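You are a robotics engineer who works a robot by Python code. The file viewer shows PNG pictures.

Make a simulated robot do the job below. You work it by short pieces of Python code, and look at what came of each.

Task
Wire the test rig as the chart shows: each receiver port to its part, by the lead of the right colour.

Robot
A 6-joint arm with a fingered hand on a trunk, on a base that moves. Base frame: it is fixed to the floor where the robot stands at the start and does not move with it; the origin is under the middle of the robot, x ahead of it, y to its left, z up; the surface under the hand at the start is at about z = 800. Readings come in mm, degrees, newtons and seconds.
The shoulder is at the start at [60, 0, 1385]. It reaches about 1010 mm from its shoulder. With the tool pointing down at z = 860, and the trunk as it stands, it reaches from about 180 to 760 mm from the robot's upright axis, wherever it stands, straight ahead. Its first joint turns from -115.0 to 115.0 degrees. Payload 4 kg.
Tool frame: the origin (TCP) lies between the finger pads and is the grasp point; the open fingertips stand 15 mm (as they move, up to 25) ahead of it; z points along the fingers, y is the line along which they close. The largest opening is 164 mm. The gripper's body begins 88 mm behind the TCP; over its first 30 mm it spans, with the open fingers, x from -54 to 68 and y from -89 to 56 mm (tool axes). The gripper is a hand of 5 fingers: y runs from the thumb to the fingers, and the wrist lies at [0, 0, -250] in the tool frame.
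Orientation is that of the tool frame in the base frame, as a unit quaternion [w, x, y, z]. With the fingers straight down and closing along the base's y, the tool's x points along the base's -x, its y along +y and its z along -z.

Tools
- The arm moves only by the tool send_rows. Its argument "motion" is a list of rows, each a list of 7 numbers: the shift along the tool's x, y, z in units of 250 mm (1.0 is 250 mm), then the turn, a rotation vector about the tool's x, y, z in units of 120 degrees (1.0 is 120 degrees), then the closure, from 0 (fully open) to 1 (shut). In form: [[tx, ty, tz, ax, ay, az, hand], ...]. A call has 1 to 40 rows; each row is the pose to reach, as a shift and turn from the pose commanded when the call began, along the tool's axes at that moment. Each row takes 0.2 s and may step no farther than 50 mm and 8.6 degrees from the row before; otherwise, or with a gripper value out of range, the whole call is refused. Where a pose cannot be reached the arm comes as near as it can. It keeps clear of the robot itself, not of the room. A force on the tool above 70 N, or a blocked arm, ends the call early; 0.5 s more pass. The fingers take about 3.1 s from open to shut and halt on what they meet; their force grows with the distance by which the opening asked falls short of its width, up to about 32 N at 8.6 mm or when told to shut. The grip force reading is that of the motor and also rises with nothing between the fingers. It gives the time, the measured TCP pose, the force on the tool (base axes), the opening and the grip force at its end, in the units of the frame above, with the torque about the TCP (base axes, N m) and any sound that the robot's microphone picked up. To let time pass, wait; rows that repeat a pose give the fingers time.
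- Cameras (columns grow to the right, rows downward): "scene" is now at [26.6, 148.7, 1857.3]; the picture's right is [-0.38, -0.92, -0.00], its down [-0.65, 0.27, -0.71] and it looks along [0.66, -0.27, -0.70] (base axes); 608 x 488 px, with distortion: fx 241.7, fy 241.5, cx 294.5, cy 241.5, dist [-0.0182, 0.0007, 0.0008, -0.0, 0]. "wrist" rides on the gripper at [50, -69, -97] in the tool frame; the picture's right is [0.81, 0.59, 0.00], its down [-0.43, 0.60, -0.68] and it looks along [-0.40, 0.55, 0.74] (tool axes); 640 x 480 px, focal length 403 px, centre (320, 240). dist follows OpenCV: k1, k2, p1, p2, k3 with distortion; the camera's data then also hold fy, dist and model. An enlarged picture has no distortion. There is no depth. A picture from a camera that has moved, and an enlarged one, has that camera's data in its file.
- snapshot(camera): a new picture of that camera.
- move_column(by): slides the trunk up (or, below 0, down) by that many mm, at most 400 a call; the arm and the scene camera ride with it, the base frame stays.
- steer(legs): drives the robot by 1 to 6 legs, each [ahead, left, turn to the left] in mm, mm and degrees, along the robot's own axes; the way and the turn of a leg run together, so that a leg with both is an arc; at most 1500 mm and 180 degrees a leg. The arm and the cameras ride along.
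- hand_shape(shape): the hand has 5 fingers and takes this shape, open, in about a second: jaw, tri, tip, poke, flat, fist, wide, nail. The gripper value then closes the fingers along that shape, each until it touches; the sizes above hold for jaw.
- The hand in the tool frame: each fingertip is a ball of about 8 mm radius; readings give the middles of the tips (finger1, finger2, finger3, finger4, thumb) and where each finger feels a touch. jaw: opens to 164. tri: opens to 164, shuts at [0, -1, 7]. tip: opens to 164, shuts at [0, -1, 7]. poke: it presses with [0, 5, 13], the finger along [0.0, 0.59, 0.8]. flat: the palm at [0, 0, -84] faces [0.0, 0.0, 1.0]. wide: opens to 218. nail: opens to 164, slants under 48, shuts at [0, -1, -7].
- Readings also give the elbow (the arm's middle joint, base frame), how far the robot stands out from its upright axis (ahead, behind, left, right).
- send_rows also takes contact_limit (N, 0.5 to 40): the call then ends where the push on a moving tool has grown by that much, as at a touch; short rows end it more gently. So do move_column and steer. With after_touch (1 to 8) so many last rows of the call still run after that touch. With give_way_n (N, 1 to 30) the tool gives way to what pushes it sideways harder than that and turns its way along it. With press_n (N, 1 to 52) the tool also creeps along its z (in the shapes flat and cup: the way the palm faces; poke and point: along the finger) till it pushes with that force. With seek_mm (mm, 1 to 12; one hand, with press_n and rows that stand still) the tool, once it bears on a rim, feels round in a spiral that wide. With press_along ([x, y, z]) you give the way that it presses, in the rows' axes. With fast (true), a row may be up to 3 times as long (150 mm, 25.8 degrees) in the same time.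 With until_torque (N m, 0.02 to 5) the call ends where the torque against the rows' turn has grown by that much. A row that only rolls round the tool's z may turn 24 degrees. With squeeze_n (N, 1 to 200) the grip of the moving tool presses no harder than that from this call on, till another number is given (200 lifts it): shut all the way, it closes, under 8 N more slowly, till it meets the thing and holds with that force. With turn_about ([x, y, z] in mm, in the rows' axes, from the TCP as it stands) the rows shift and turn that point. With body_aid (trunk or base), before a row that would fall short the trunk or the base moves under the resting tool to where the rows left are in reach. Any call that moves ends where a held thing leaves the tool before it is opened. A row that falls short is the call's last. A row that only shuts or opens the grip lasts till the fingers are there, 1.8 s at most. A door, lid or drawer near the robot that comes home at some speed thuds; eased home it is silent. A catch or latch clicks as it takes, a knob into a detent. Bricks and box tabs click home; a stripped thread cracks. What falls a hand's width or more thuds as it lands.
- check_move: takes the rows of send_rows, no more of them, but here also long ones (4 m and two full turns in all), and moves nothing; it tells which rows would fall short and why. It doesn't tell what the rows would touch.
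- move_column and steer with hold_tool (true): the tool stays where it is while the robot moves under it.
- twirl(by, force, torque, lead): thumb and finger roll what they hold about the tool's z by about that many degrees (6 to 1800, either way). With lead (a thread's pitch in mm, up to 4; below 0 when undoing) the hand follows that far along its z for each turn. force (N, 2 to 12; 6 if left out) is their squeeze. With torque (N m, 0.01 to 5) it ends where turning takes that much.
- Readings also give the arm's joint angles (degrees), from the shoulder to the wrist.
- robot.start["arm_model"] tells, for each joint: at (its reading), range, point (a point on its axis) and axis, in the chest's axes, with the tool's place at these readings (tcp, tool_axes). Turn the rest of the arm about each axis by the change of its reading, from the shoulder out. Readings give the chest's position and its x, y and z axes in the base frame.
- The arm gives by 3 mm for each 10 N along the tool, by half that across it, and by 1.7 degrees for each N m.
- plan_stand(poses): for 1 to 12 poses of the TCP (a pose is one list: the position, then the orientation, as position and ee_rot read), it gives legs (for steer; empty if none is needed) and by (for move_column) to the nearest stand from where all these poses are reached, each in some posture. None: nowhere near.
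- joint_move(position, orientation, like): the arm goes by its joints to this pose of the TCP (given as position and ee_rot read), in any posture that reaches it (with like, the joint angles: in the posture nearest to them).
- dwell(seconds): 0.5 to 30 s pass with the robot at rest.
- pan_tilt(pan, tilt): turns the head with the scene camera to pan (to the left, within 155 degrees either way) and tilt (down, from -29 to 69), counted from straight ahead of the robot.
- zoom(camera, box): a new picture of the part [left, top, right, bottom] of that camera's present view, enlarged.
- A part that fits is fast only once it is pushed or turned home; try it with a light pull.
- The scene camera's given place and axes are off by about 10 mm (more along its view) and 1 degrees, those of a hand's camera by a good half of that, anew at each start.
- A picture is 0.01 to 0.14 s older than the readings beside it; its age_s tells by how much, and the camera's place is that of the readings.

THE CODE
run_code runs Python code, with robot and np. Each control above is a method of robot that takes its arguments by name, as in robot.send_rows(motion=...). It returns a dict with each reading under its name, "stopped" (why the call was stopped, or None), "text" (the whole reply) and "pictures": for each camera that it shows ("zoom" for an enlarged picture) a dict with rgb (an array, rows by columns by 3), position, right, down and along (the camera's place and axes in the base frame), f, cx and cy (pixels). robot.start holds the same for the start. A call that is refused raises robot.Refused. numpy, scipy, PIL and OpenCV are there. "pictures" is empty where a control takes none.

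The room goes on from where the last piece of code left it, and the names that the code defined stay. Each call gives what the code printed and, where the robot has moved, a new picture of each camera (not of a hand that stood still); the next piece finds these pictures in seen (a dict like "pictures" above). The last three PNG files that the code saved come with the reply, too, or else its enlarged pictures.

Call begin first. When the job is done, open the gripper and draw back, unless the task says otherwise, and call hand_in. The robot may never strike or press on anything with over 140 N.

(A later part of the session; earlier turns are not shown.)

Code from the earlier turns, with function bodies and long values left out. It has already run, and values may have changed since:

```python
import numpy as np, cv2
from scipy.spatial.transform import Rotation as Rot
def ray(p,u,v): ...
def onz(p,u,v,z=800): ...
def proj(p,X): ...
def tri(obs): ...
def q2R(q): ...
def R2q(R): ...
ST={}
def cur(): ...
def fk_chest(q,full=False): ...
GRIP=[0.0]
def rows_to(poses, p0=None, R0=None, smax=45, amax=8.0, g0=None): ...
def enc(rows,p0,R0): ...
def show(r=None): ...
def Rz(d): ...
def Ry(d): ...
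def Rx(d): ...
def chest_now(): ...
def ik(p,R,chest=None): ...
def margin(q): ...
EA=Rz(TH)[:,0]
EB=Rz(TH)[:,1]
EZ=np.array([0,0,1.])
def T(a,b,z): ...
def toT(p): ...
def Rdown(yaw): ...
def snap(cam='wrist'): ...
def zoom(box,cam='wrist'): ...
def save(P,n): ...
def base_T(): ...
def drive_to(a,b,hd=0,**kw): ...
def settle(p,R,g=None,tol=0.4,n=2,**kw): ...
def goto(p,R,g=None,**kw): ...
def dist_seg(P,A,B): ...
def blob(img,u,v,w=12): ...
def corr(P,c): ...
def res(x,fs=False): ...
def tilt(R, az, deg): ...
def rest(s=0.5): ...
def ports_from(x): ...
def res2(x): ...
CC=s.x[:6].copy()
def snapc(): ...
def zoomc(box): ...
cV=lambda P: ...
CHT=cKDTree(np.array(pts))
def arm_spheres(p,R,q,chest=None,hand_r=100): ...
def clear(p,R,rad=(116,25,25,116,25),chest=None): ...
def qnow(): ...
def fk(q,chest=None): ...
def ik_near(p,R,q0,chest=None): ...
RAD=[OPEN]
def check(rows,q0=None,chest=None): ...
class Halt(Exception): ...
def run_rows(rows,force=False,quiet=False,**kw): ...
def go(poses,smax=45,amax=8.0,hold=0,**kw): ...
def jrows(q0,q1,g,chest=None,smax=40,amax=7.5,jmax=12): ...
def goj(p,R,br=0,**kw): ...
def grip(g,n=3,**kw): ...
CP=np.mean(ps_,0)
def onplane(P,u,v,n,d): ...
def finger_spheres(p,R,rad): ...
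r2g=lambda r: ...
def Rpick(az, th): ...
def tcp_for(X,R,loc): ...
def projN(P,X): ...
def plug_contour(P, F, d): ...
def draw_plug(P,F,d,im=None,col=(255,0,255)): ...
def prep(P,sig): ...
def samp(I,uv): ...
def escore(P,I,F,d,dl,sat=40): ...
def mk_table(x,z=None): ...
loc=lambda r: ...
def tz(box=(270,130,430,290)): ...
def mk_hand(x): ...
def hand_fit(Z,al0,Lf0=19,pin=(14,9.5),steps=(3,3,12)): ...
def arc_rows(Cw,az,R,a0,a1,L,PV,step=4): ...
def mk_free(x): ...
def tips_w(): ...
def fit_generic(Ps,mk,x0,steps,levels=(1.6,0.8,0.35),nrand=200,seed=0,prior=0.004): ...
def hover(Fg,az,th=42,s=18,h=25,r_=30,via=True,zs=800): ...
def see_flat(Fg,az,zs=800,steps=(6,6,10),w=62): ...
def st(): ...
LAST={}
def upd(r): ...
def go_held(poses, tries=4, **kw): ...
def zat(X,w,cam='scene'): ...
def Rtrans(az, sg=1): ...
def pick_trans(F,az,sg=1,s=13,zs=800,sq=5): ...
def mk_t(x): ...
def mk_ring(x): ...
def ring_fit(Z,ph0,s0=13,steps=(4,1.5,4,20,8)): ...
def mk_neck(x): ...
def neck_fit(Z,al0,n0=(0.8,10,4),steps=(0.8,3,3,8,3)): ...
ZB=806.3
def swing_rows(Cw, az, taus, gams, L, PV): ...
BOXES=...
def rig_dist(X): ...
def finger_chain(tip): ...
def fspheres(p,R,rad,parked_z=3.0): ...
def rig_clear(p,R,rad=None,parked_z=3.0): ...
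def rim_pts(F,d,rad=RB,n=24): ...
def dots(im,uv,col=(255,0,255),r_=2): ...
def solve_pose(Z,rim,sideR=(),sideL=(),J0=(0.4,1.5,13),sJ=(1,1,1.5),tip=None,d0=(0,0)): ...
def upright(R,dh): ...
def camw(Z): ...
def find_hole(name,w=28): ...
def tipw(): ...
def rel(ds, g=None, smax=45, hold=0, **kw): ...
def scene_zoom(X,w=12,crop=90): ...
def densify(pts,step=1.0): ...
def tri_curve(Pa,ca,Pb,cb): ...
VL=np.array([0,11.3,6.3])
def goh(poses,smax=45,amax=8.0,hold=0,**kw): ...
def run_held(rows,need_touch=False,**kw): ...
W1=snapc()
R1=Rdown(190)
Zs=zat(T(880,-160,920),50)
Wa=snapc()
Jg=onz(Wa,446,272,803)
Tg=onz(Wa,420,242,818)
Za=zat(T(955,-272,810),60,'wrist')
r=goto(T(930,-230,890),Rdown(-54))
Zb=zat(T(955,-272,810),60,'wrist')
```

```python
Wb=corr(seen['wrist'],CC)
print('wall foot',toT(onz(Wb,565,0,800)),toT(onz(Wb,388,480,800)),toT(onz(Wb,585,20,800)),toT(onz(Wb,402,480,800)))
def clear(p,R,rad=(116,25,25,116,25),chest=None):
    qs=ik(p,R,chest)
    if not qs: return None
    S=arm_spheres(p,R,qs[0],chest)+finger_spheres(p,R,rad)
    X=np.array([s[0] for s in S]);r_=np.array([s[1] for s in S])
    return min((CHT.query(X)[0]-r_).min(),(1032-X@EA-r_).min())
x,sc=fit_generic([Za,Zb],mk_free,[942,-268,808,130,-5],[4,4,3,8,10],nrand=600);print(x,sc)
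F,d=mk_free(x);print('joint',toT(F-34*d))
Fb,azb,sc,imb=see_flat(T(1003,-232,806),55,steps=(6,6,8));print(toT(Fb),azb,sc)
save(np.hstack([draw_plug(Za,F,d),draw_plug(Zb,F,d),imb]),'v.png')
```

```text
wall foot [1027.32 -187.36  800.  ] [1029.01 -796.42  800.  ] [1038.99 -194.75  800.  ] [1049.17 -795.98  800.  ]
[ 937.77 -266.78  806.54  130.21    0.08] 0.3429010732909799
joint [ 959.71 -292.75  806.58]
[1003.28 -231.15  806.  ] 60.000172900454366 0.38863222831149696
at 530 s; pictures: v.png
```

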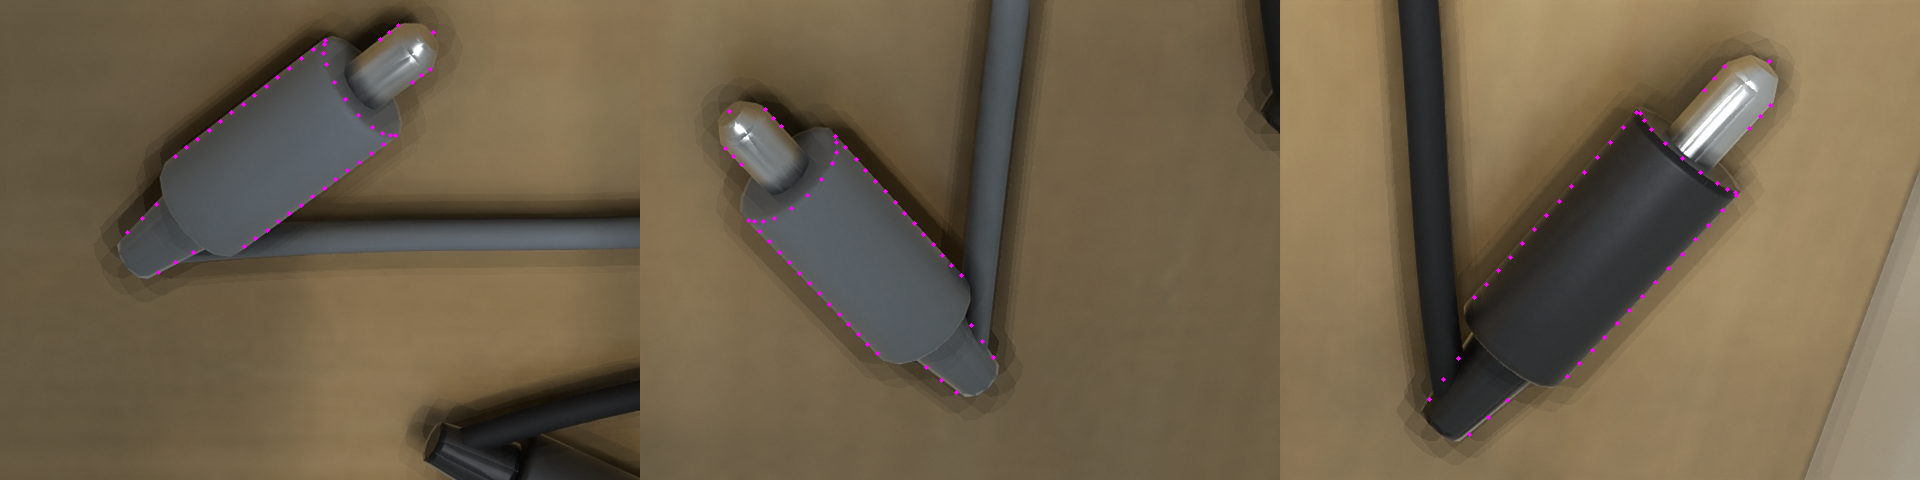

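```python
def pick_trans(F,az,sg=1,s=12,zs=800,sq=4,r0=23):
    Rn=Rtrans(az,sg);X=F-Rz(az)@EA*s;X[2]=zs+14.9
    X=X+Rn[:,1]*1.0;RAD[0]=(116,r0,r0,116,r0);print('rig',rig_clear(X,Rn,parked_z=0))
    go([(X+[0,0,30],Rn,r2g(r0))],hold=3);goto(X+[0,0,5],Rn)
    r=rel([-EZ*9],smax=1.0,contact_limit=2.5);print('down',toT(cur()[0])-toT(X));st()
    r=upd(robot.send_rows(motion=[[0,0,0,0,0,0,1.0]]*3,press_n=3,squeeze_n=sq));GRIP[0]=1.0;st();print(r['stopped'],r['finger_gap'])
    RAD[0]=(116,14,14,116,14);p,R=cur();goh([(p+[0,0,20],R,None)],smax=8,hold=1);st()
pick_trans(F,130.2,1,r0=22)
Z1=tz((250,110,460,270))
```

```text
rig [6.9 0.4 0.4 6.9 0.4]
stop: stopped in row 7: the force on the tool changed by as much as was aske
down [-0.45  0.54  2.  ]
tips [[12.4, 16.8, 5.9], [-13.5, 17.7, 7.3], [-0.2, -22.3, 7.0]] touch [None, None, [-13.3, 15.8, 15.7], None, [-1.8, -23.2, 16.0]] F [-1.0, 0.5, 1.4] ff 0.1
tips [[9.6, 12.0, 6.6], [-6.5, 9.6, 6.8], [-0.4, -14.9, 7.1]] touch [None, None, [-7.3, 7.9, 16.0], None, [-1.3, -8.9, 9.2]] F [0.73, 0.15, 3.83] ff 1.8
None 11.8
tips [[9.4, 11.8, 6.6], [-7.0, 8.8, 7.3], [-0.2, -13.9, 7.2]] touch [None, [9.8, 5.3, 8.7], [-5.4, 3.1, 9.3], None, [-1.9, -7.9, 9.5]] F [0.1, 0.6, -0.6] ff 4.0
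at 540 s; pictures: scene, wrist, 604_zoom.png
```

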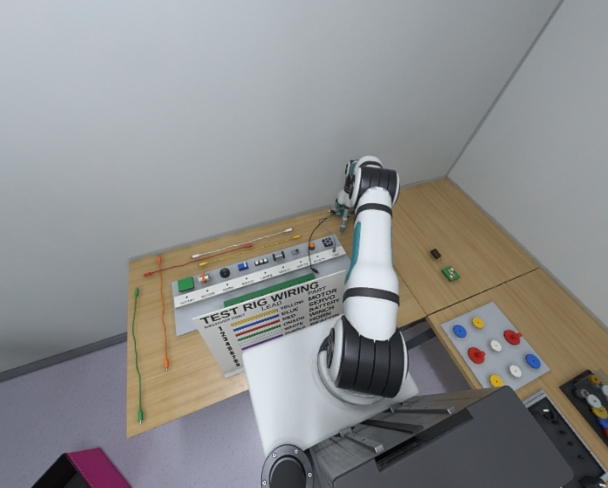

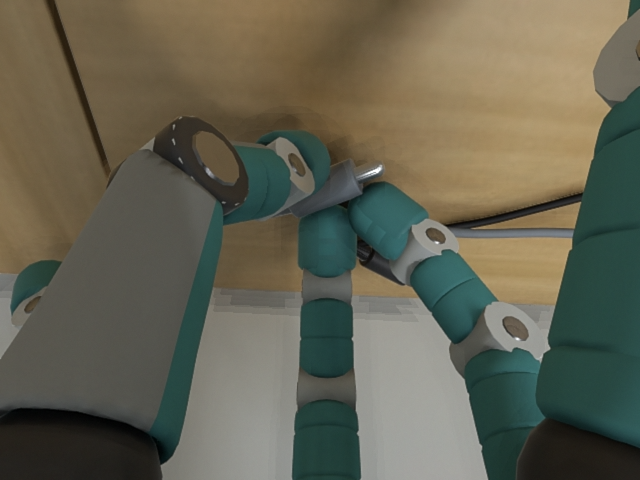

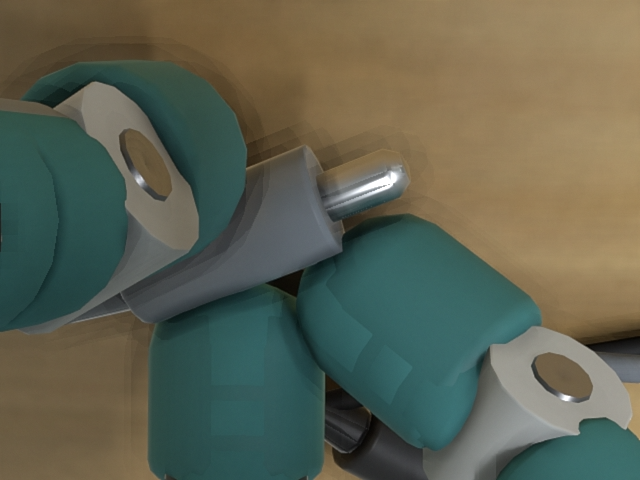

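```python
p,R=cur();z_=p[2]
goh([(T(860,-320,z_+5),Rtrans(170),None),(T(700,-310,z_+5),Rtrans(190),None),(T(545,-262,z_),Rtrans(205),None)],smax=35,hold=1);st()
r=rel([-EZ*24],smax=3,contact_limit=2.5);st();print(toT(cur()[0]))
r=grip(r2g(22),n=1);RAD[0]=(116,22,22,116,22)
r=rel([EZ*30],hold=2)
Fg=cur()[0]+Rz(205)@EA*12;Fg[2]=806
Rp=hover(Fg,205,th=40,s=29,h=14,r_=26,via=True)
```

```text
Traceback (most recent call last):
  File "code100", line 3, in <module>
    goh([(T(860,-320,z_+5),Rtrans(170),None),(T(700,-310,z_+5),Rtrans(190),None),(T(545,-262,z_),Rtrans(205),None)],smax=35,hold=1);st()
    ~~~^^^^^^^^^^^^^^^^^^^^^^^^^^^^^^^^^^^^^^^^^^^^^^^^^^^^^^^^^^^^^^^^^^^^^^^^^^^^^^^^^^^^^^^^^^^^^^^^^^^^^^^^^^^^^^^^^^^^^^^^^^^^
  File "code95", line 4, in goh
    rows=rows_to(poses,smax=smax,amax=amax);return run_held(rows+[rows[-1]]*hold,**kw)
                                                   ~~~~~~~~^^^^^^^^^^^^^^^^^^^^^^^^^^^
  File "code95", line 8, in run_held
    try: r=run_rows(rows,quiet=True,**kw);msg=r['stopped']
           ~~~~~~~~^^^^^^^^^^^^^^^^^^^^^^
  File "code21", line 25, in run_rows
    if not c['ok'] and not force: raise Halt(str(c))
                                  ^^^^^^^^^^^^^^^^^^
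Halt: {'ok': False, 'margin': np.float64(-2.3), 'step': np.float64(9.6), 'clear': np.float64(35.9), 'q': array([  59.26,   41.77,    0.  ,  125.73,    0.38,   12.41, -174.32])}
at 540 s; pictures: none, as the robot has not moved
```

```python
p,R=cur();z_=p[2]
goh([(T(860,-320,z_+5),Rtrans(170),None),(T(700,-300,z_+5),Rtrans(190),None),(T(545,-235,z_),Rtrans(199),None)],smax=35,hold=1);st()
r=rel([-EZ*24],smax=3,contact_limit=2.5);st();print(toT(cur()[0]))
r=grip(r2g(22),n=1);RAD[0]=(116,22,22,116,22)
r=rel([EZ*30],hold=2)
Fg=cur()[0]+Rz(199)@EA*12;Fg[2]=806
Rp=hover(Fg,199,th=40,s=29,h=25,r_=26,via=True)
```

```text
tips [[7.9, 11.0, 5.6], [-6.1, 8.9, 7.0], [-0.2, -13.9, 7.2]] touch [None, [5.7, 6.2, 8.5], [-4.1, 3.4, 9.4], None, [-0.5, -7.6, 7.4]] F [-0.1, -0.5, 0.3] ff 3.3
stop: stopped in row 8: the force on the tool changed by as much as was aske
tips [[7.9, 11.0, 5.6], [-6.1, 8.9, 7.0], [-0.2, -13.9, 7.2]] touch [None, [6.2, 7.1, 6.7], [-4.0, 4.8, 8.6], None, [-1.1, -7.8, 8.7]] F [0.5, -0.8, 1.8] ff 4.3
[ 545.05 -235.11  816.4 ]
at 554 s; pictures: scene, wrist
```

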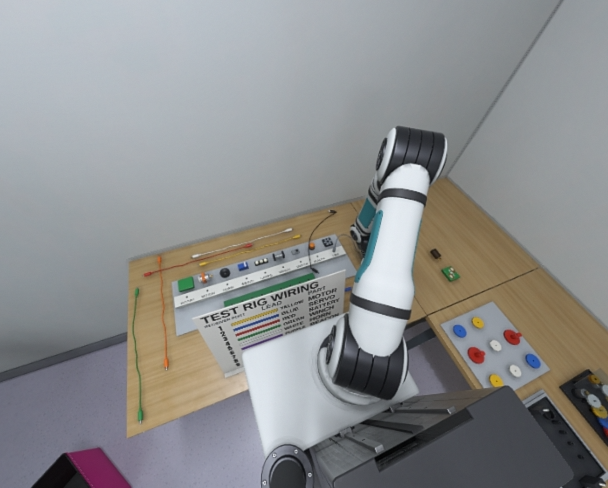

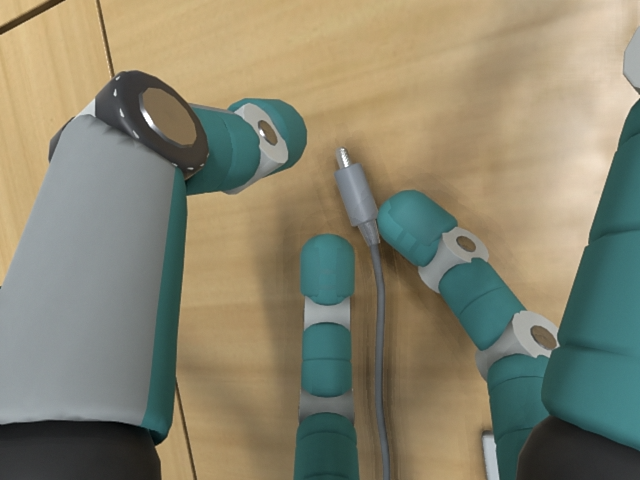

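```python
W=snapc();a=onz(W,349,168,806);b=onz(W,365,222,806);az=np.degrees(np.arctan2((a-b)@EB,(a-b)@EA))%360
F,az,sc,im1=see_flat(a,az,steps=(4,4,6));print(toT(F),az,sc)
def neck_pick(F,az,th=31,s=31,zs=800,sq=3):
    Rp=Rpick(az,th);X=F-Rz(az)@EA*s;X[2]=zs+8.2;RAD[0]=(116,26,26,116,26)
    goto(tcp_for(X+[0,0,6],Rp,loc(26)),Rp,r2g(26))
    rel([-EZ*11],smax=1.0,contact_limit=2.5);p,R=cur();print('down',toT(p+R@loc(26))-toT(X));st()
    rows=[[*map(float,(loc(26)-loc(max(r_,15)))/250),0,0,0,r2g(r_)] for r_ in (24,22,20,18,16.5,15)]
    rows+=[rows[-1][:6]+[1.0]]*2
    r=upd(robot.send_rows(motion=rows,squeeze_n=sq));GRIP[0]=1.0;RAD[0]=(116,15,15,116,13);print(r['stopped']);st()
    return Rp
Rp=neck_pick(F,az)
Z1=tz((250,100,440,245))
r=rel([EZ*25],smax=8,hold=1);st()
Z2=tz((250,100,440,245));save(np.hstack([im1,Z1['rgb'],Z2['rgb']]),'v.png')
```

```text
[ 533.48 -237.85  806.  ] 191.1996563057226 0.36847292259015424
stop: stopped in row 10: the force on the tool changed by as much as was ask
down [ 0.34 -1.39  0.4 ]
tips [[15.4, 20.6, 5.5], [-14.5, 20.9, 6.0], [0.2, -26.5, 6.7]] touch None F [-0.1, -0.2, 0.1] ff 0.1
None
tips [[8.9, 9.6, 5.2], [-8.6, 9.4, 6.2], [-0.7, -7.8, 5.5]] touch [None, [2.4, 11.4, 9.5], [-3.1, 11.1, 8.3], None, [-0.1, -6.7, 13.7]] F [0.2, -0.01, 2.52] ff 2.8
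tips [[8.9, 9.6, 5.2], [-8.6, 8.7, 6.3], [0.7, -5.7, 4.7]] touch [None, [1.5, 9.7, 9.4], [-2.3, 9.8, 9.9], None, None] F [-0.2, 1.0, 0.2] ff 2.9
at 562 s; pictures: scene, wrist, v.png
```

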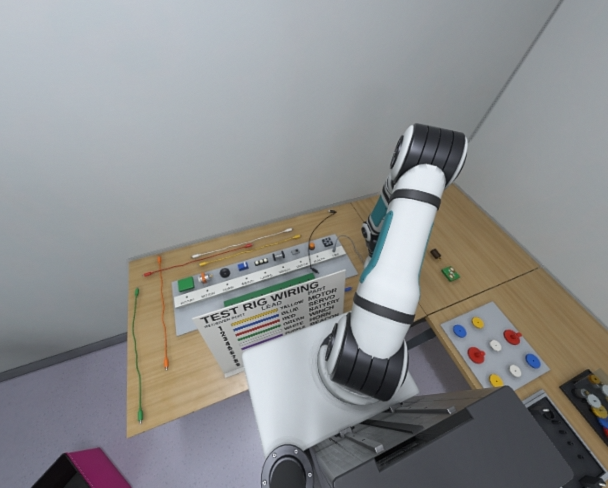

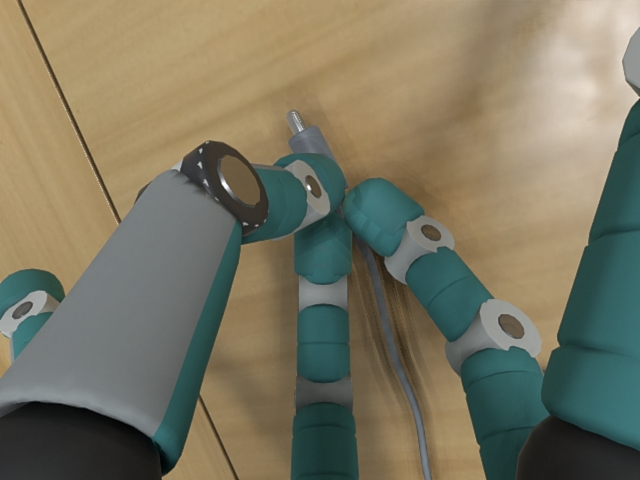

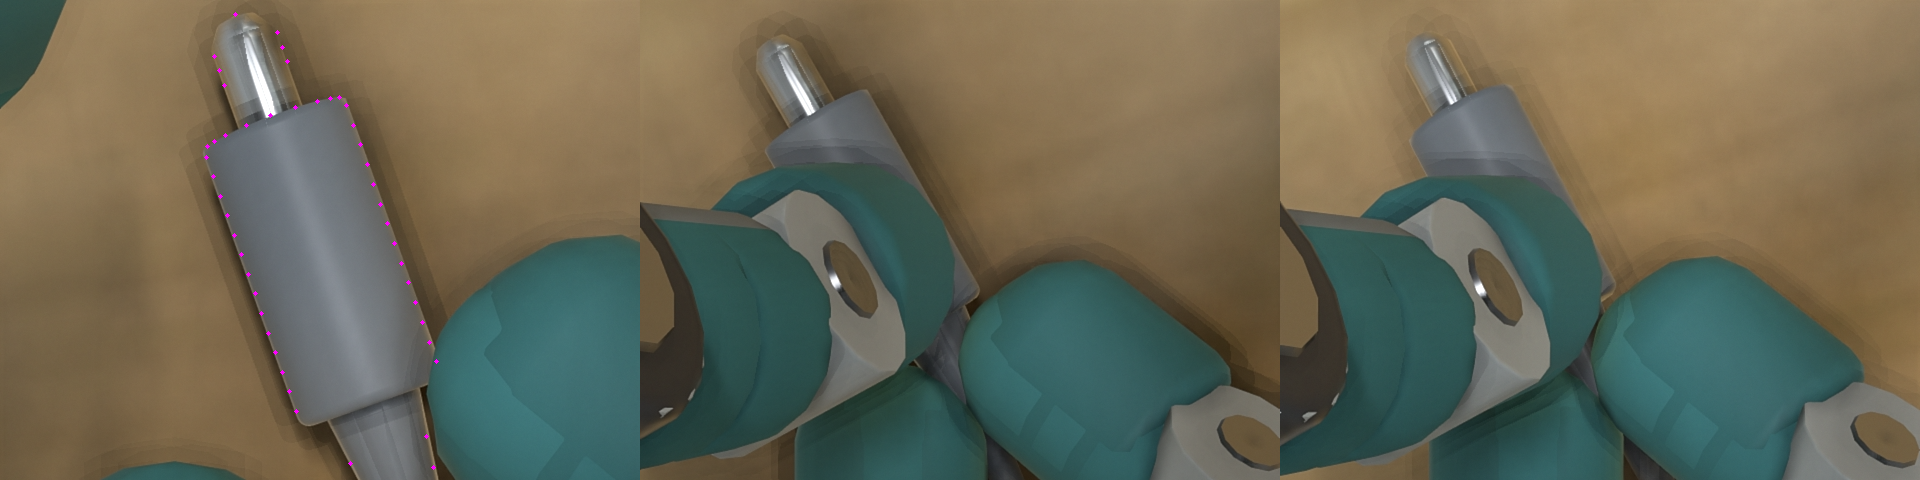

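```python
TL=np.array([0,9.2,5.8])
Rq=Rpick(90,32)
X=T(715,-206.5,822)
goh([(tcp_for(T(620,-270,835),Rpick(140,32),TL),Rpick(140,32),None),(tcp_for(X+[0,0,6],Rq,TL),Rq,None),(tcp_for(X,Rq,TL),Rq,None)],smax=30,hold=2);st();print(toT(cur()[0]+cur()[1]@TL))
Z1=tz((250,100,440,245))
r=rel([-EZ*14],smax=2,hold=1,contact_limit=9);st();print(toT(cur()[0]+cur()[1]@TL))
Z2=tz((250,100,440,245));save(np.hstack([Z1['rgb'],Z2['rgb']]),'v.png')
```

```text
(resumed) True
tips [[9.5, 8.7, 6.5], [-8.6, 8.7, 6.3], [0.7, -5.7, 4.7]] touch [None, [1.9, 9.6, 8.7], [-2.7, 11.3, 9.0], None, None] F [-0.01, 0.04, -0.27] ff 2.9
[ 712.37 -206.55  821.12]
stop: stopped in row 6: the force on the tool changed by as much as was aske
tips [[8.3, 8.4, 6.0], [-8.1, 8.5, 5.2], [0.7, -5.7, 4.7]] touch [None, [1.7, 10.0, 10.8], [-2.8, 9.8, 9.1], None, [-0.7, -5.0, 11.8]] F [1.0, -0.8, 1.2] ff 2.7
[ 714.96 -208.04  816.52]
at 569 s; pictures: scene, wrist, v.png
```

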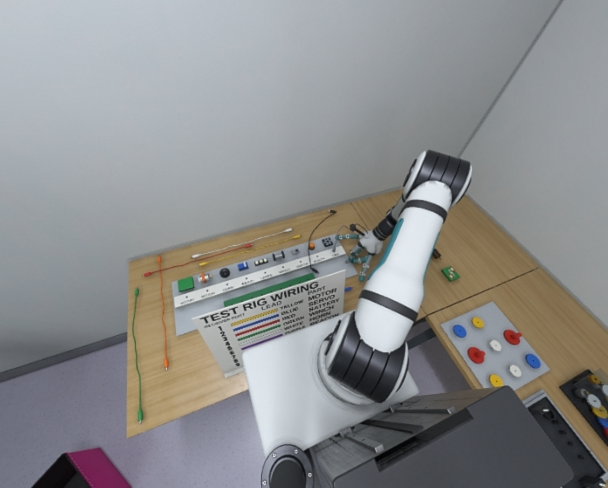

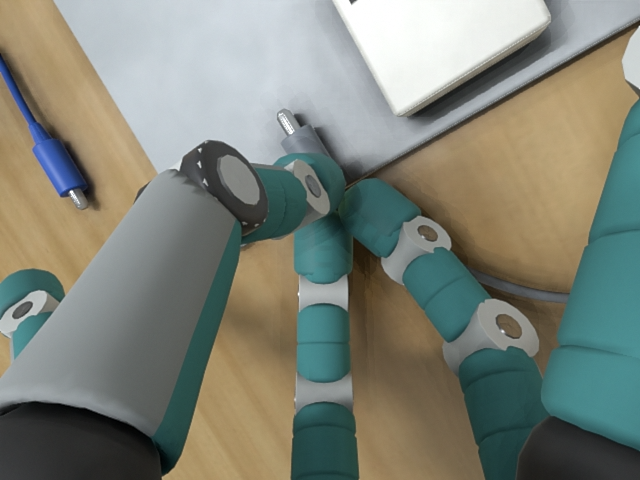

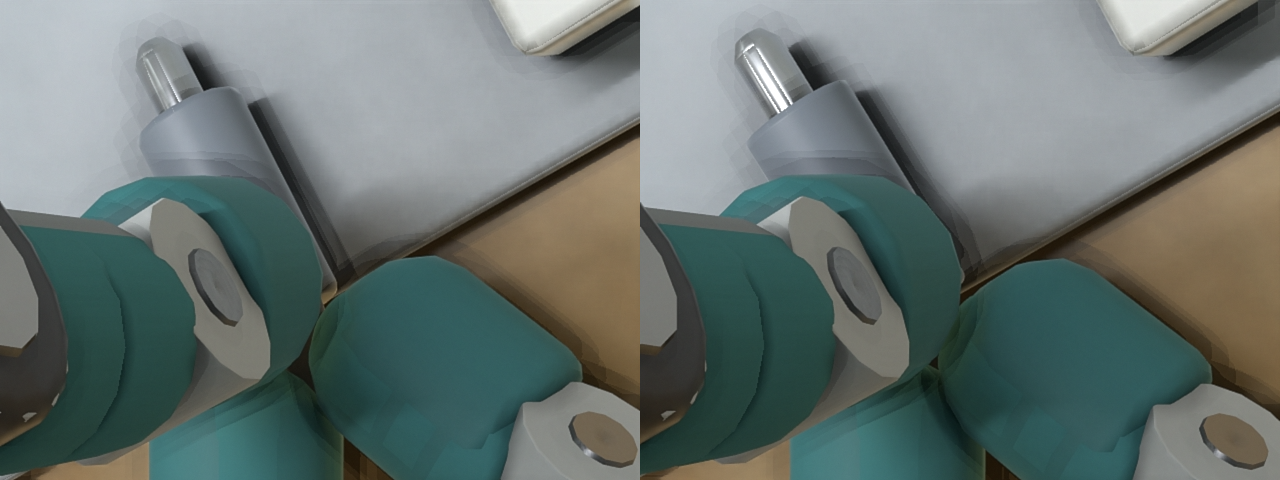

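```python
st()
a=robot.snapshot(camera='wrist'); b=robot.snapshot(camera='scene')
from PIL import Image
Image.fromarray(a['pictures']['wrist']['rgb']).save('w.png')
Image.fromarray(b['pictures']['scene']['rgb']).save('s.png')
print(a['text'])
```

```text
tips [[8.3, 8.4, 6.0], [-8.1, 8.5, 5.2], [0.7, -5.7, 4.7]] touch [None, [1.7, 10.0, 10.8], [-2.8, 9.8, 9.1], None, [-0.7, -5.0, 11.8]] F [1.0, -0.8, 1.2] ff 2.7
taken
at 569 s; pictures: w.png, s.png
```

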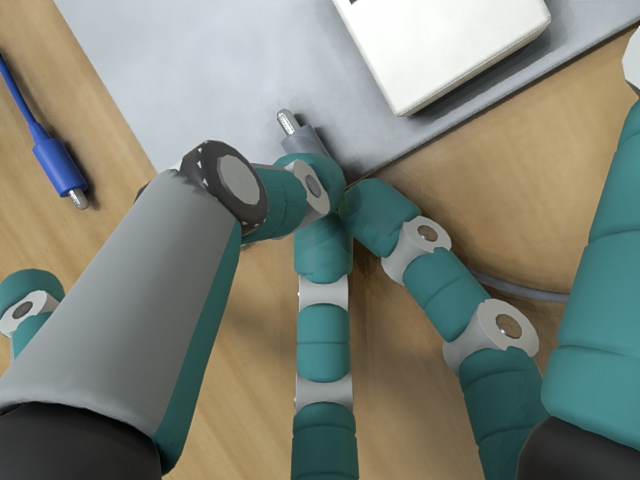

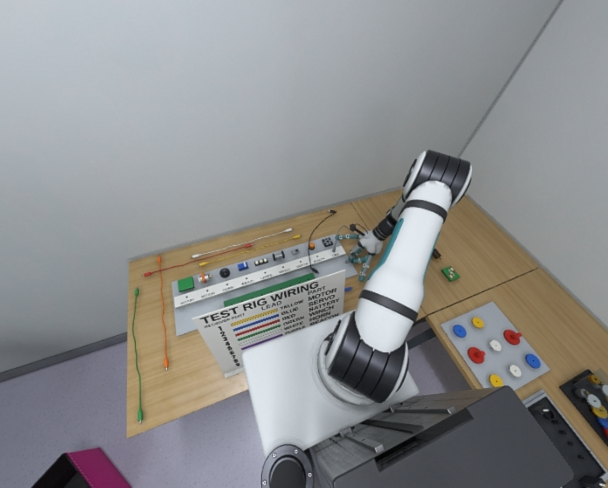

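```python
print(tips_w())
r=grip(r2g(26),n=4);st()
RAD[0]=(116,26,26,116,26)
p,R=cur();go([(p+[0,0,35],R,None)],smax=8,hold=2);rest()
F,az,sc,im=see_flat(T(715,-178,ZB+6),90,zs=ZB,steps=(8,8,15));print(toT(F),az,sc);save(im,'a.png')
```

```text
[[ 816.82 -176.5   845.4 ]
 [ 723.26 -207.27  816.77]
 [ 706.86 -207.75  817.4 ]
 [ 609.63 -175.46  848.55]
 [ 715.68 -195.97  825.32]]
tips [[14.6, 21.3, 5.5], [-14.5, 21.7, 5.5], [-0.2, -25.7, 5.8]] touch None F [0.02, -0.15, 0.59] ff 0.1
[ 710.86 -178.01  812.3 ] 81.8564258822899 0.3192678742835618
at 572 s; pictures: scene, wrist, a.png
```

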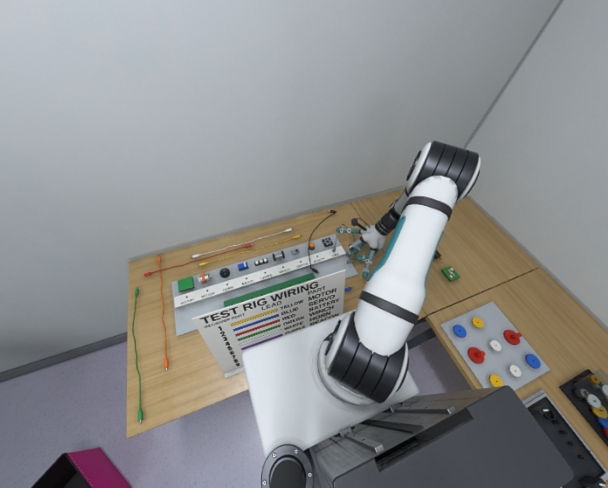

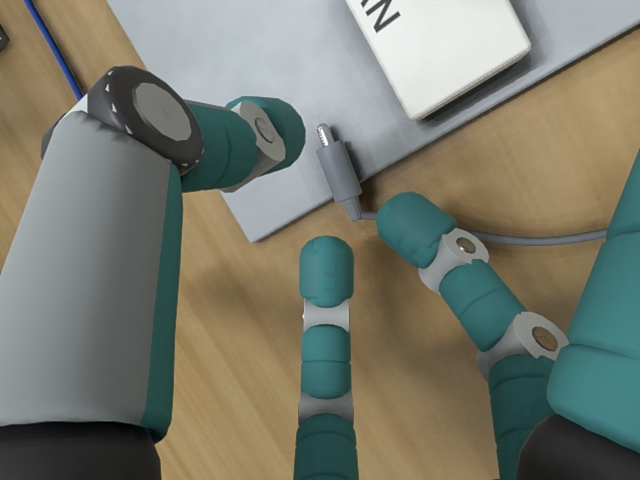

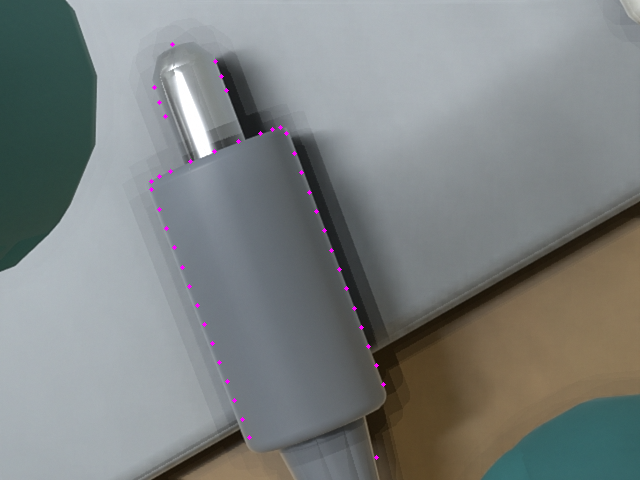

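```python
print(BOXES)
Fg,azg=F.copy(),az
p,R=cur();go([(p+[0,0,60],R,None)],hold=1)
r=upd(robot.hand_shape(shape='jaw'));GRIP[0]=0
print(ST['fingertips'])
for rr in (40,26,16):
    grip(r2g(rr),n=3);print(rr,ST['fingertips'],ST['finger_gap'])
```

```text
[(648, 867, -196, 521, 790, 806.3), (652.5, 711.5, -19, 341, 790, 824.7), (742.5, 790, -187, 511, 790, 824.7), (803, 843, -163, -121, 790, 818), (808, 836, -80, -52, 790, 840), (812, 834, -8, 28, 790, 826), (808, 836, 62, 110, 790, 836), (812, 832, 135, 190, 790, 828), (808, 834, 217, 258, 790, 836), (803, 841, 295, 333, 790, 824), (803, 841, 365, 418, 790, 842), (800, 845, 440, 494, 790, 824), (-1000, 1040, -1500, 683, 700, 800)]
[[86.8, -27.5, 6.0], [51.9, 71.8, 6.5], [-51.4, 72.0, 6.7], [-87.5, -28.4, 6.7], [0.0, -88.3, 6.7]]
40 [[37.8, -12.1, 6.6], [23.5, 32.0, 6.5], [-22.6, 32.0, 5.2], [-37.1, -12.9, 6.0], [0.1, -39.9, 7.0]] 64.1
26 [[24.0, -7.8, 7.4], [15.1, 21.0, 7.1], [-15.2, 20.6, 8.0], [-25.2, -7.8, 6.6], [0.5, -26.1, 5.7]] 36.4
16 [[15.6, -4.4, 7.2], [9.3, 13.7, 7.5], [-9.4, 13.0, 7.2], [-14.8, -5.2, 7.2], [0.0, -15.7, 7.2]] 16.0
at 580 s; pictures: scene, wrist
```

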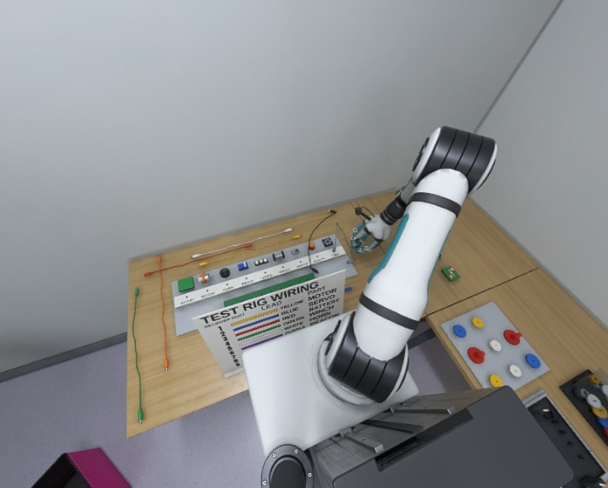

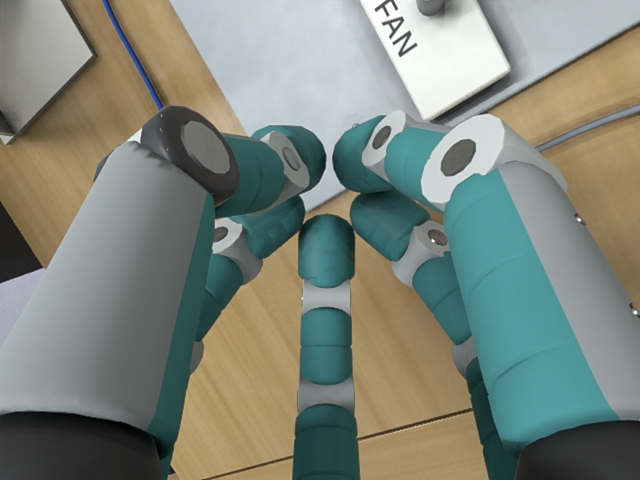

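```python
def setr(r_): RAD[0]=(r_,)*5
locj=lambda r:np.array([0,0.809*r,6.8])
th=38;Rp=Rpick(88,th);X=T(707.2,-204.9,808.2);setr(26)
pp=tcp_for(X,Rp,locj(26));print(rig_clear(pp,Rp))
go([(pp+[0,0,40],Rp,r2g(26))],hold=2);goto(pp+[0,0,16],Rp,r2g(26));rest()
F,az,sc,im=see_flat(Fg,azg,zs=ZB,steps=(3,3,6),w=80);print(toT(F),az,sc);save(im,'a.png');print(tips_w())
```

```text
[-0.34  0.44  0.44 12.03 23.09]
[ 711.49 -177.62  812.3 ] 81.27436503979538 0.2863559102781626
[[ 732.43 -183.09  841.98]
 [ 721.43 -206.02  825.39]
 [ 691.62 -205.81  824.33]
 [ 681.74 -181.89  841.32]
 [ 707.11 -168.23  853.37]]
at 584 s; pictures: scene, wrist, a.png
```

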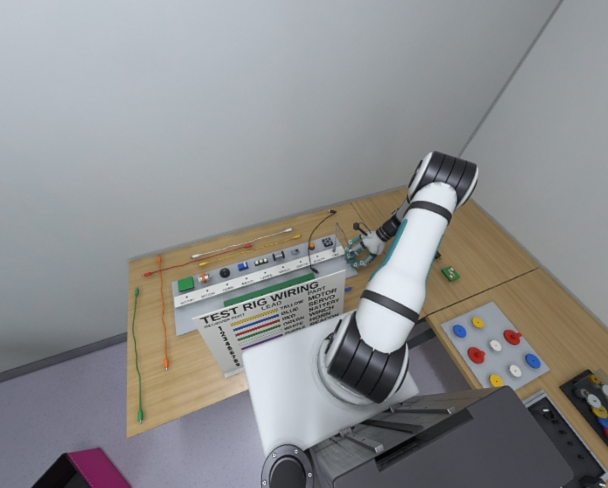

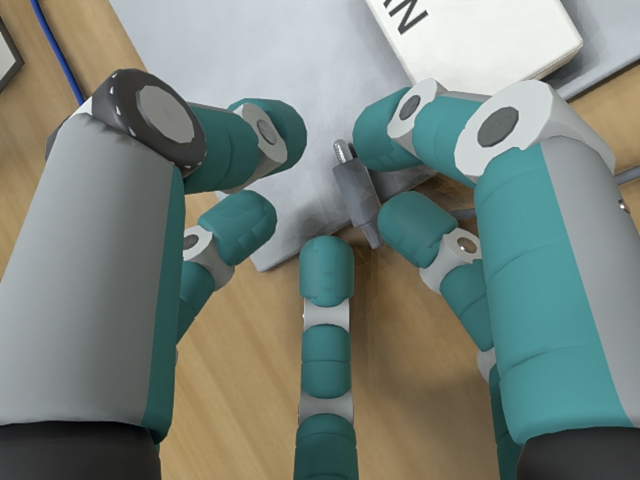

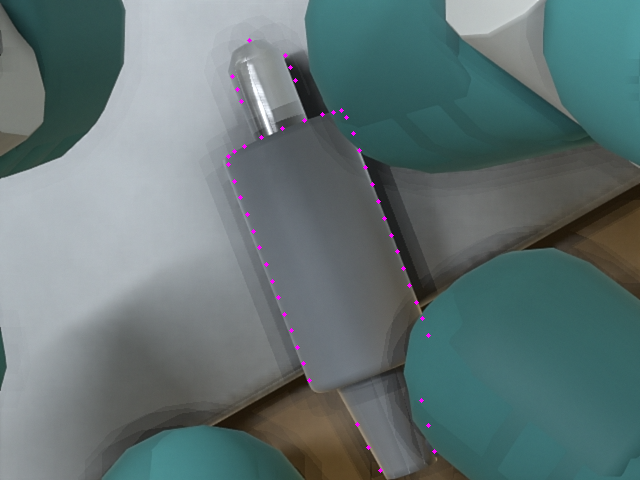

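```python
rel([EA*0.6+EB*0.6-EZ*8,EA*0.6+EB*0.6-EZ*19],smax=1.5,contact_limit=2.5);rest();print(tips_w());st()
save(tz((250,110,430,260)),'a.png')
```

```text
stop: stopped in row 11: the force on the tool changed by as much as was ask
[[ 733.09 -182.86  829.73]
 [ 721.98 -205.77  813.2 ]
 [ 691.29 -204.93  812.18]
 [ 682.41 -181.46  829.12]
 [ 707.83 -167.87  841.11]]
tips [[15.1, 20.3, 6.1], [-15.6, 21.0, 6.8], [-0.2, -26.4, 6.8]] touch [None, None, [-13.7, 20.6, 15.0], None, None] F [-0.81, -0.77, 0.28] ff 0.0
at 587 s; pictures: scene, wrist, a.png
```

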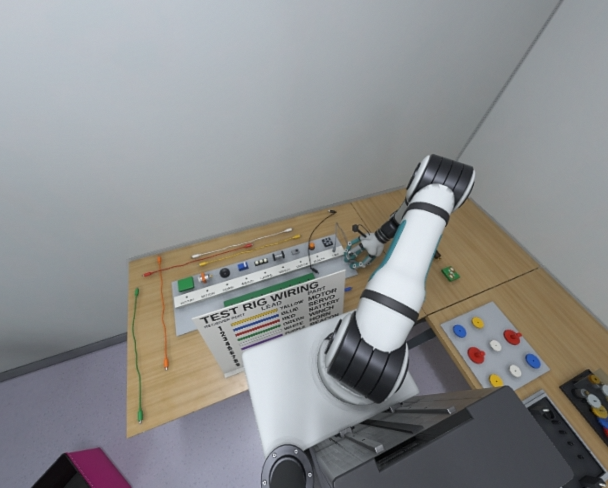

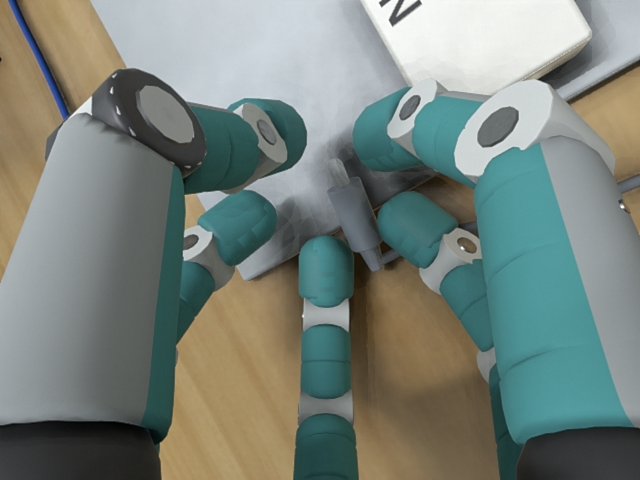

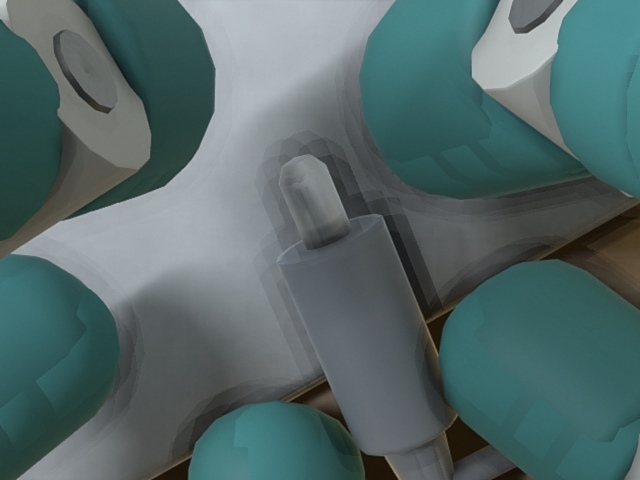

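```python
Z=tz((200,110,460,305));W=camw(Z);im=Z['rgb'].copy()
for t_ in ST['fingertips']:
    c=np.array(t_,float);v=c-CP;v/=np.linalg.norm(v);dots(im,projN(Z,rim_pts(c,v,8,24)),r_=1)
dots(im,projN(W,np.array([T(a,-196,806.3) for a in np.arange(650,760,3)])),col=(0,255,255),r_=1)
dots(im,projN(W,np.array([T(648,b,806.3) for b in np.arange(-196,-150,3)])),col=(0,255,255),r_=1)
save(im,'a.png')
```

```text
at 587 s; pictures: a.png
```

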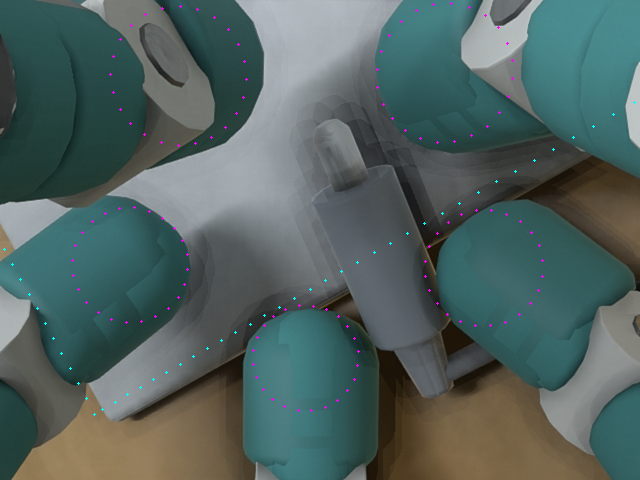

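```python
Zs=camw(tz((290,140,440,290)))
x,sc=fit_generic([Zs],mk_free,[711,-180,815,82,-12],(4,4,3,6,10),nrand=800,prior=0.002);print(x,sc)
F,d=mk_free(x);save(draw_plug(Zs,F,d),'a.png');print(toT(F-24*d),toT(F-34*d))
print([toT(onz(W,u,v,806.3)) for u,v in ((125,415),(240,353),(330,303),(430,245),(560,172))])
```

```text
[ 711.8  -185.61  813.4    81.7    -2.37] 0.32136558721317915
[ 708.34 -209.34  812.41] [ 706.89 -219.23  811.99]
[array([ 653.46, -198.76,  806.3 ]), array([ 678.85, -199.21,  806.3 ]), array([ 696.8 , -199.34,  806.3 ]), array([ 715.11, -199.15,  806.3 ]), array([ 736.26, -199.21,  806.3 ])]
at 587 s; pictures: a.png
```

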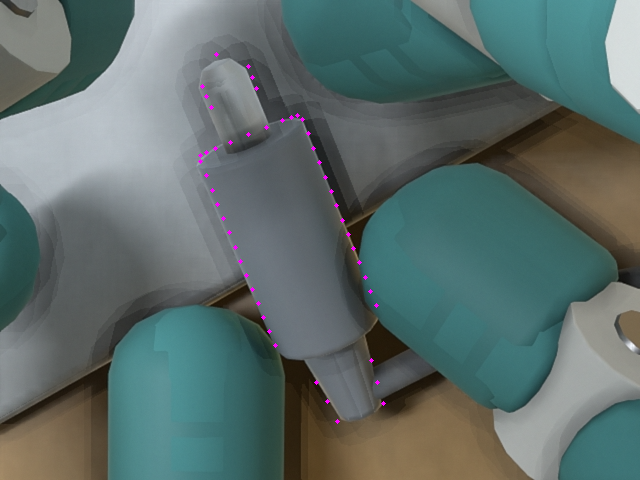

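```python
BOXES[0]=(648,867,-199.2,521,790,806.3)
rel([EA*1.2-EB*2.5,EA*1.2-EB*2.5-EZ*7],smax=1.0,contact_limit=2.5);rest();print(tips_w());st()
save(tz((250,110,430,290)),'a.png')
def vclose(r0=26,r1=15,sq=4):
    rs=list(np.arange(r0-2,r1,-2))+[r1]
    rows=[[*map(float,(locj(r0)-locj(r_))/250),0,0,0,r2g(r_)] for r_ in rs]
    rows+=[rows[-1][:6]+[1.0]]*2
    r=upd(robot.send_rows(motion=rows,squeeze_n=sq));GRIP[0]=1.0;setr(15);print(r['stopped']);st5()
def st5():
    t_=np.array(ST['fingertips']);print('r',np.hypot(t_[:,0],t_[:,1]).round(1),'z',t_[:,2],'touch',LAST.get('touch'),'F',LAST.get('mean force',LAST.get('wrist_force')),'ff',ST['finger_force'])
vclose(26,19);print(tips_w())
save(tz((250,110,430,290)),'b.png')
```

```text
stop: stopped in row 10: the force on the tool changed by as much as was ask
[[ 736.37 -184.21  825.48]
 [ 724.88 -207.12  807.65]
 [ 694.6  -206.25  807.85]
 [ 685.69 -182.78  824.78]
 [ 711.11 -169.21  836.82]]
tips [[14.7, 21.1, 7.1], [-15.6, 21.0, 6.8], [-0.2, -26.4, 6.8]] touch [None, [15.0, 27.5, 12.4], [-15.6, 24.9, 13.1], None, None] F [-0.51, -0.29, 1.53] ff 0.0
None
r [13.7 17.1 18.7 14.  15.7] z [3.5 5.5 5.6 3.7 5.2] touch [None, [5.5, 11.9, 6.3], [-10.2, 12.2, 8.8], None, None] F [-0.75, -2.11, 0.46] ff 3.8
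[[ 720.97 -194.88  823.37]
 [ 719.66 -206.14  812.15]
 [ 694.34 -206.44  811.16]
 [ 694.61 -193.25  823.71]
 [ 708.28 -184.03  829.26]]
at 599 s; pictures: scene, wrist, a.png, b.png
```

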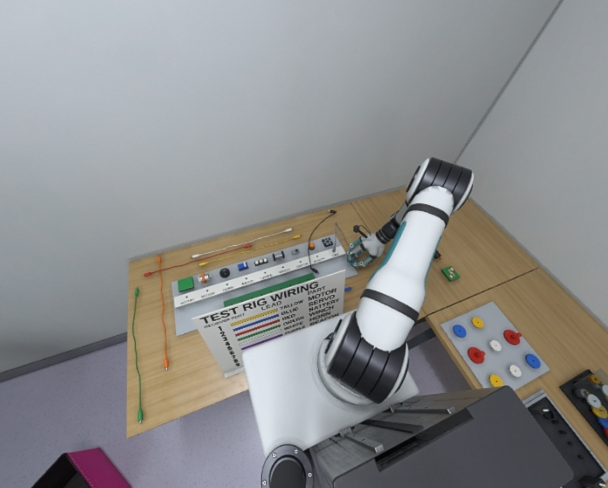

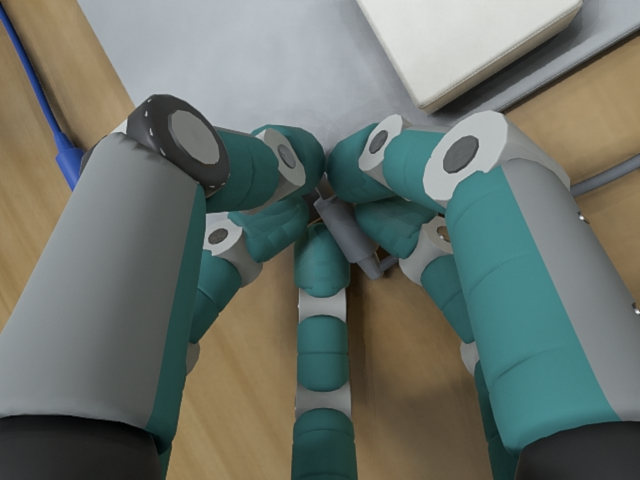

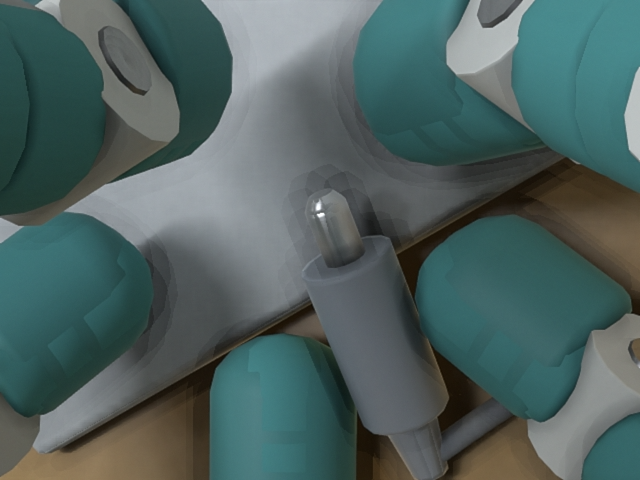

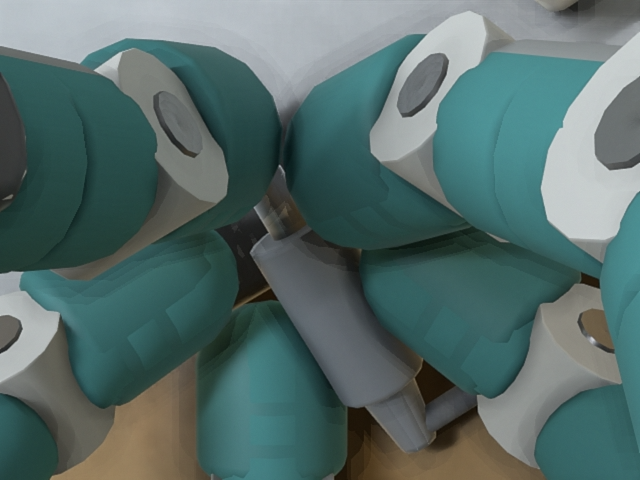

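```python
p,R=cur();goh([(p+[0,0,14]-EB*14,R,None)],smax=8,hold=1);st5();print(tips_w(),ST['t'])
save(tz((250,110,430,290)),'a.png')
save(zat(cur()[0],25),'b.png')
```

```text
r [13.7 16.2 18.7 14.  15.7] z [3.5 4.9 4.9 3.7 5.2] touch [None, [6.2, 10.8, 5.8], [-5.8, 14.2, 5.7], None, None] F [0.1, 0.4, 0.4] ff 3.6
[[ 721.07 -210.57  837.19]
 [ 719.97 -221.01  827.35]
 [ 694.61 -222.65  825.38]
 [ 694.71 -208.88  837.49]
 [ 708.4  -199.69  843.06]] 601.5
at 602 s; pictures: scene, wrist, a.png, b.png
```

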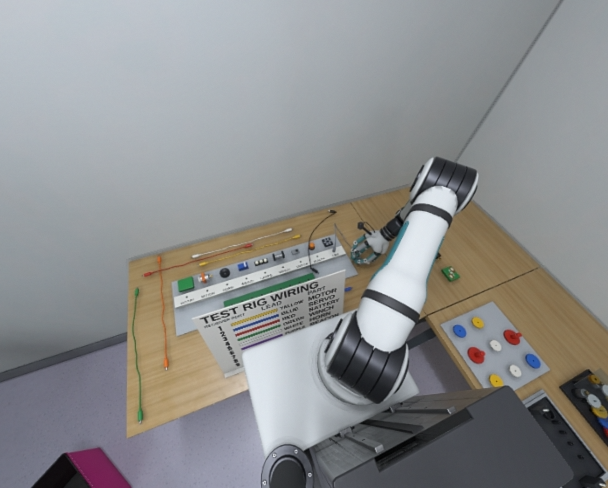

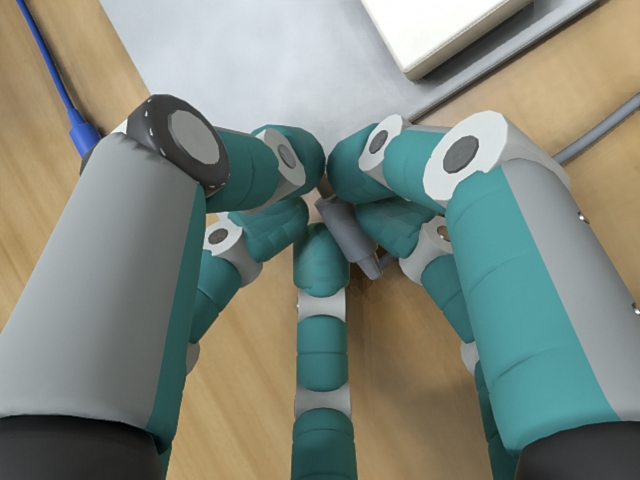

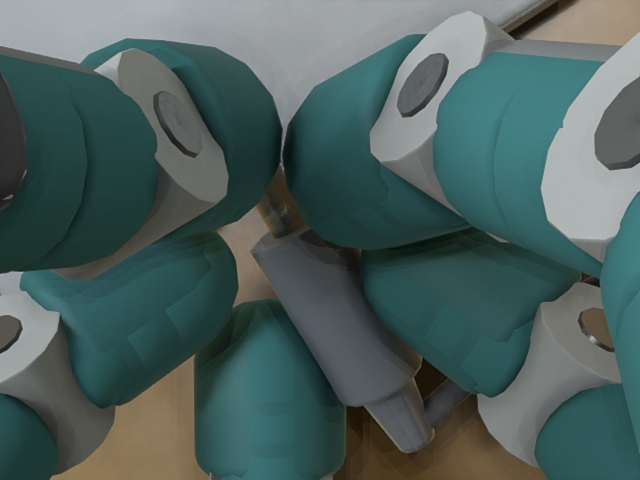

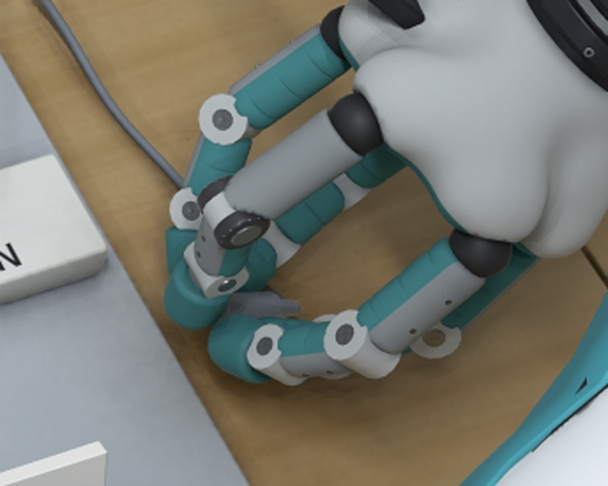

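```python
Rp=Rpick(90,30);LJ=np.array([0,13.5,5.0])
p0,R0=cur()
P1=tcp_for(T(690,-222,830),Rp,LJ);P2=tcp_for(T(682,-75,828),Rp,LJ);P3=tcp_for(T(682,-68,ZB+10),Rp,LJ)
setr(16);print([rig_clear(P,Rp) for P in (P1,P2,P3)])
goh([(P1,Rp,None),(P2,Rp,None),(P3,Rp,None)],smax=20,hold=1);st5();print(tips_w(),ST['t'])
save(tz((250,110,430,290)),'a.png')
save(zat(T(740,-150,830),55),'b.png')
```

```text
[array([24.2 , 20.98, 20.98, 24.2 , 29.15]), array([21.62, 12.68, 12.68, 21.62, 26.1 ]), array([ 9.92,  0.98,  0.98,  9.92, 15.26])]
r [13.7 16.2 18.7 14.  15.7] z [3.5 4.9 4.9 3.7 5.2] touch [None, [6.0, 11.1, 5.0], [-5.5, 14.2, 5.5], None, None] F [0.0, -0.9, 0.0] ff 4.0
[[696.06 -51.25 825.27]
 [695.28 -62.94 816.91]
 [669.99 -65.67 815.35]
 [669.66 -50.43 825.54]
 [683.04 -40.13 829.75]] 606.4
at 607 s; pictures: scene, wrist, a.png, b.png
```

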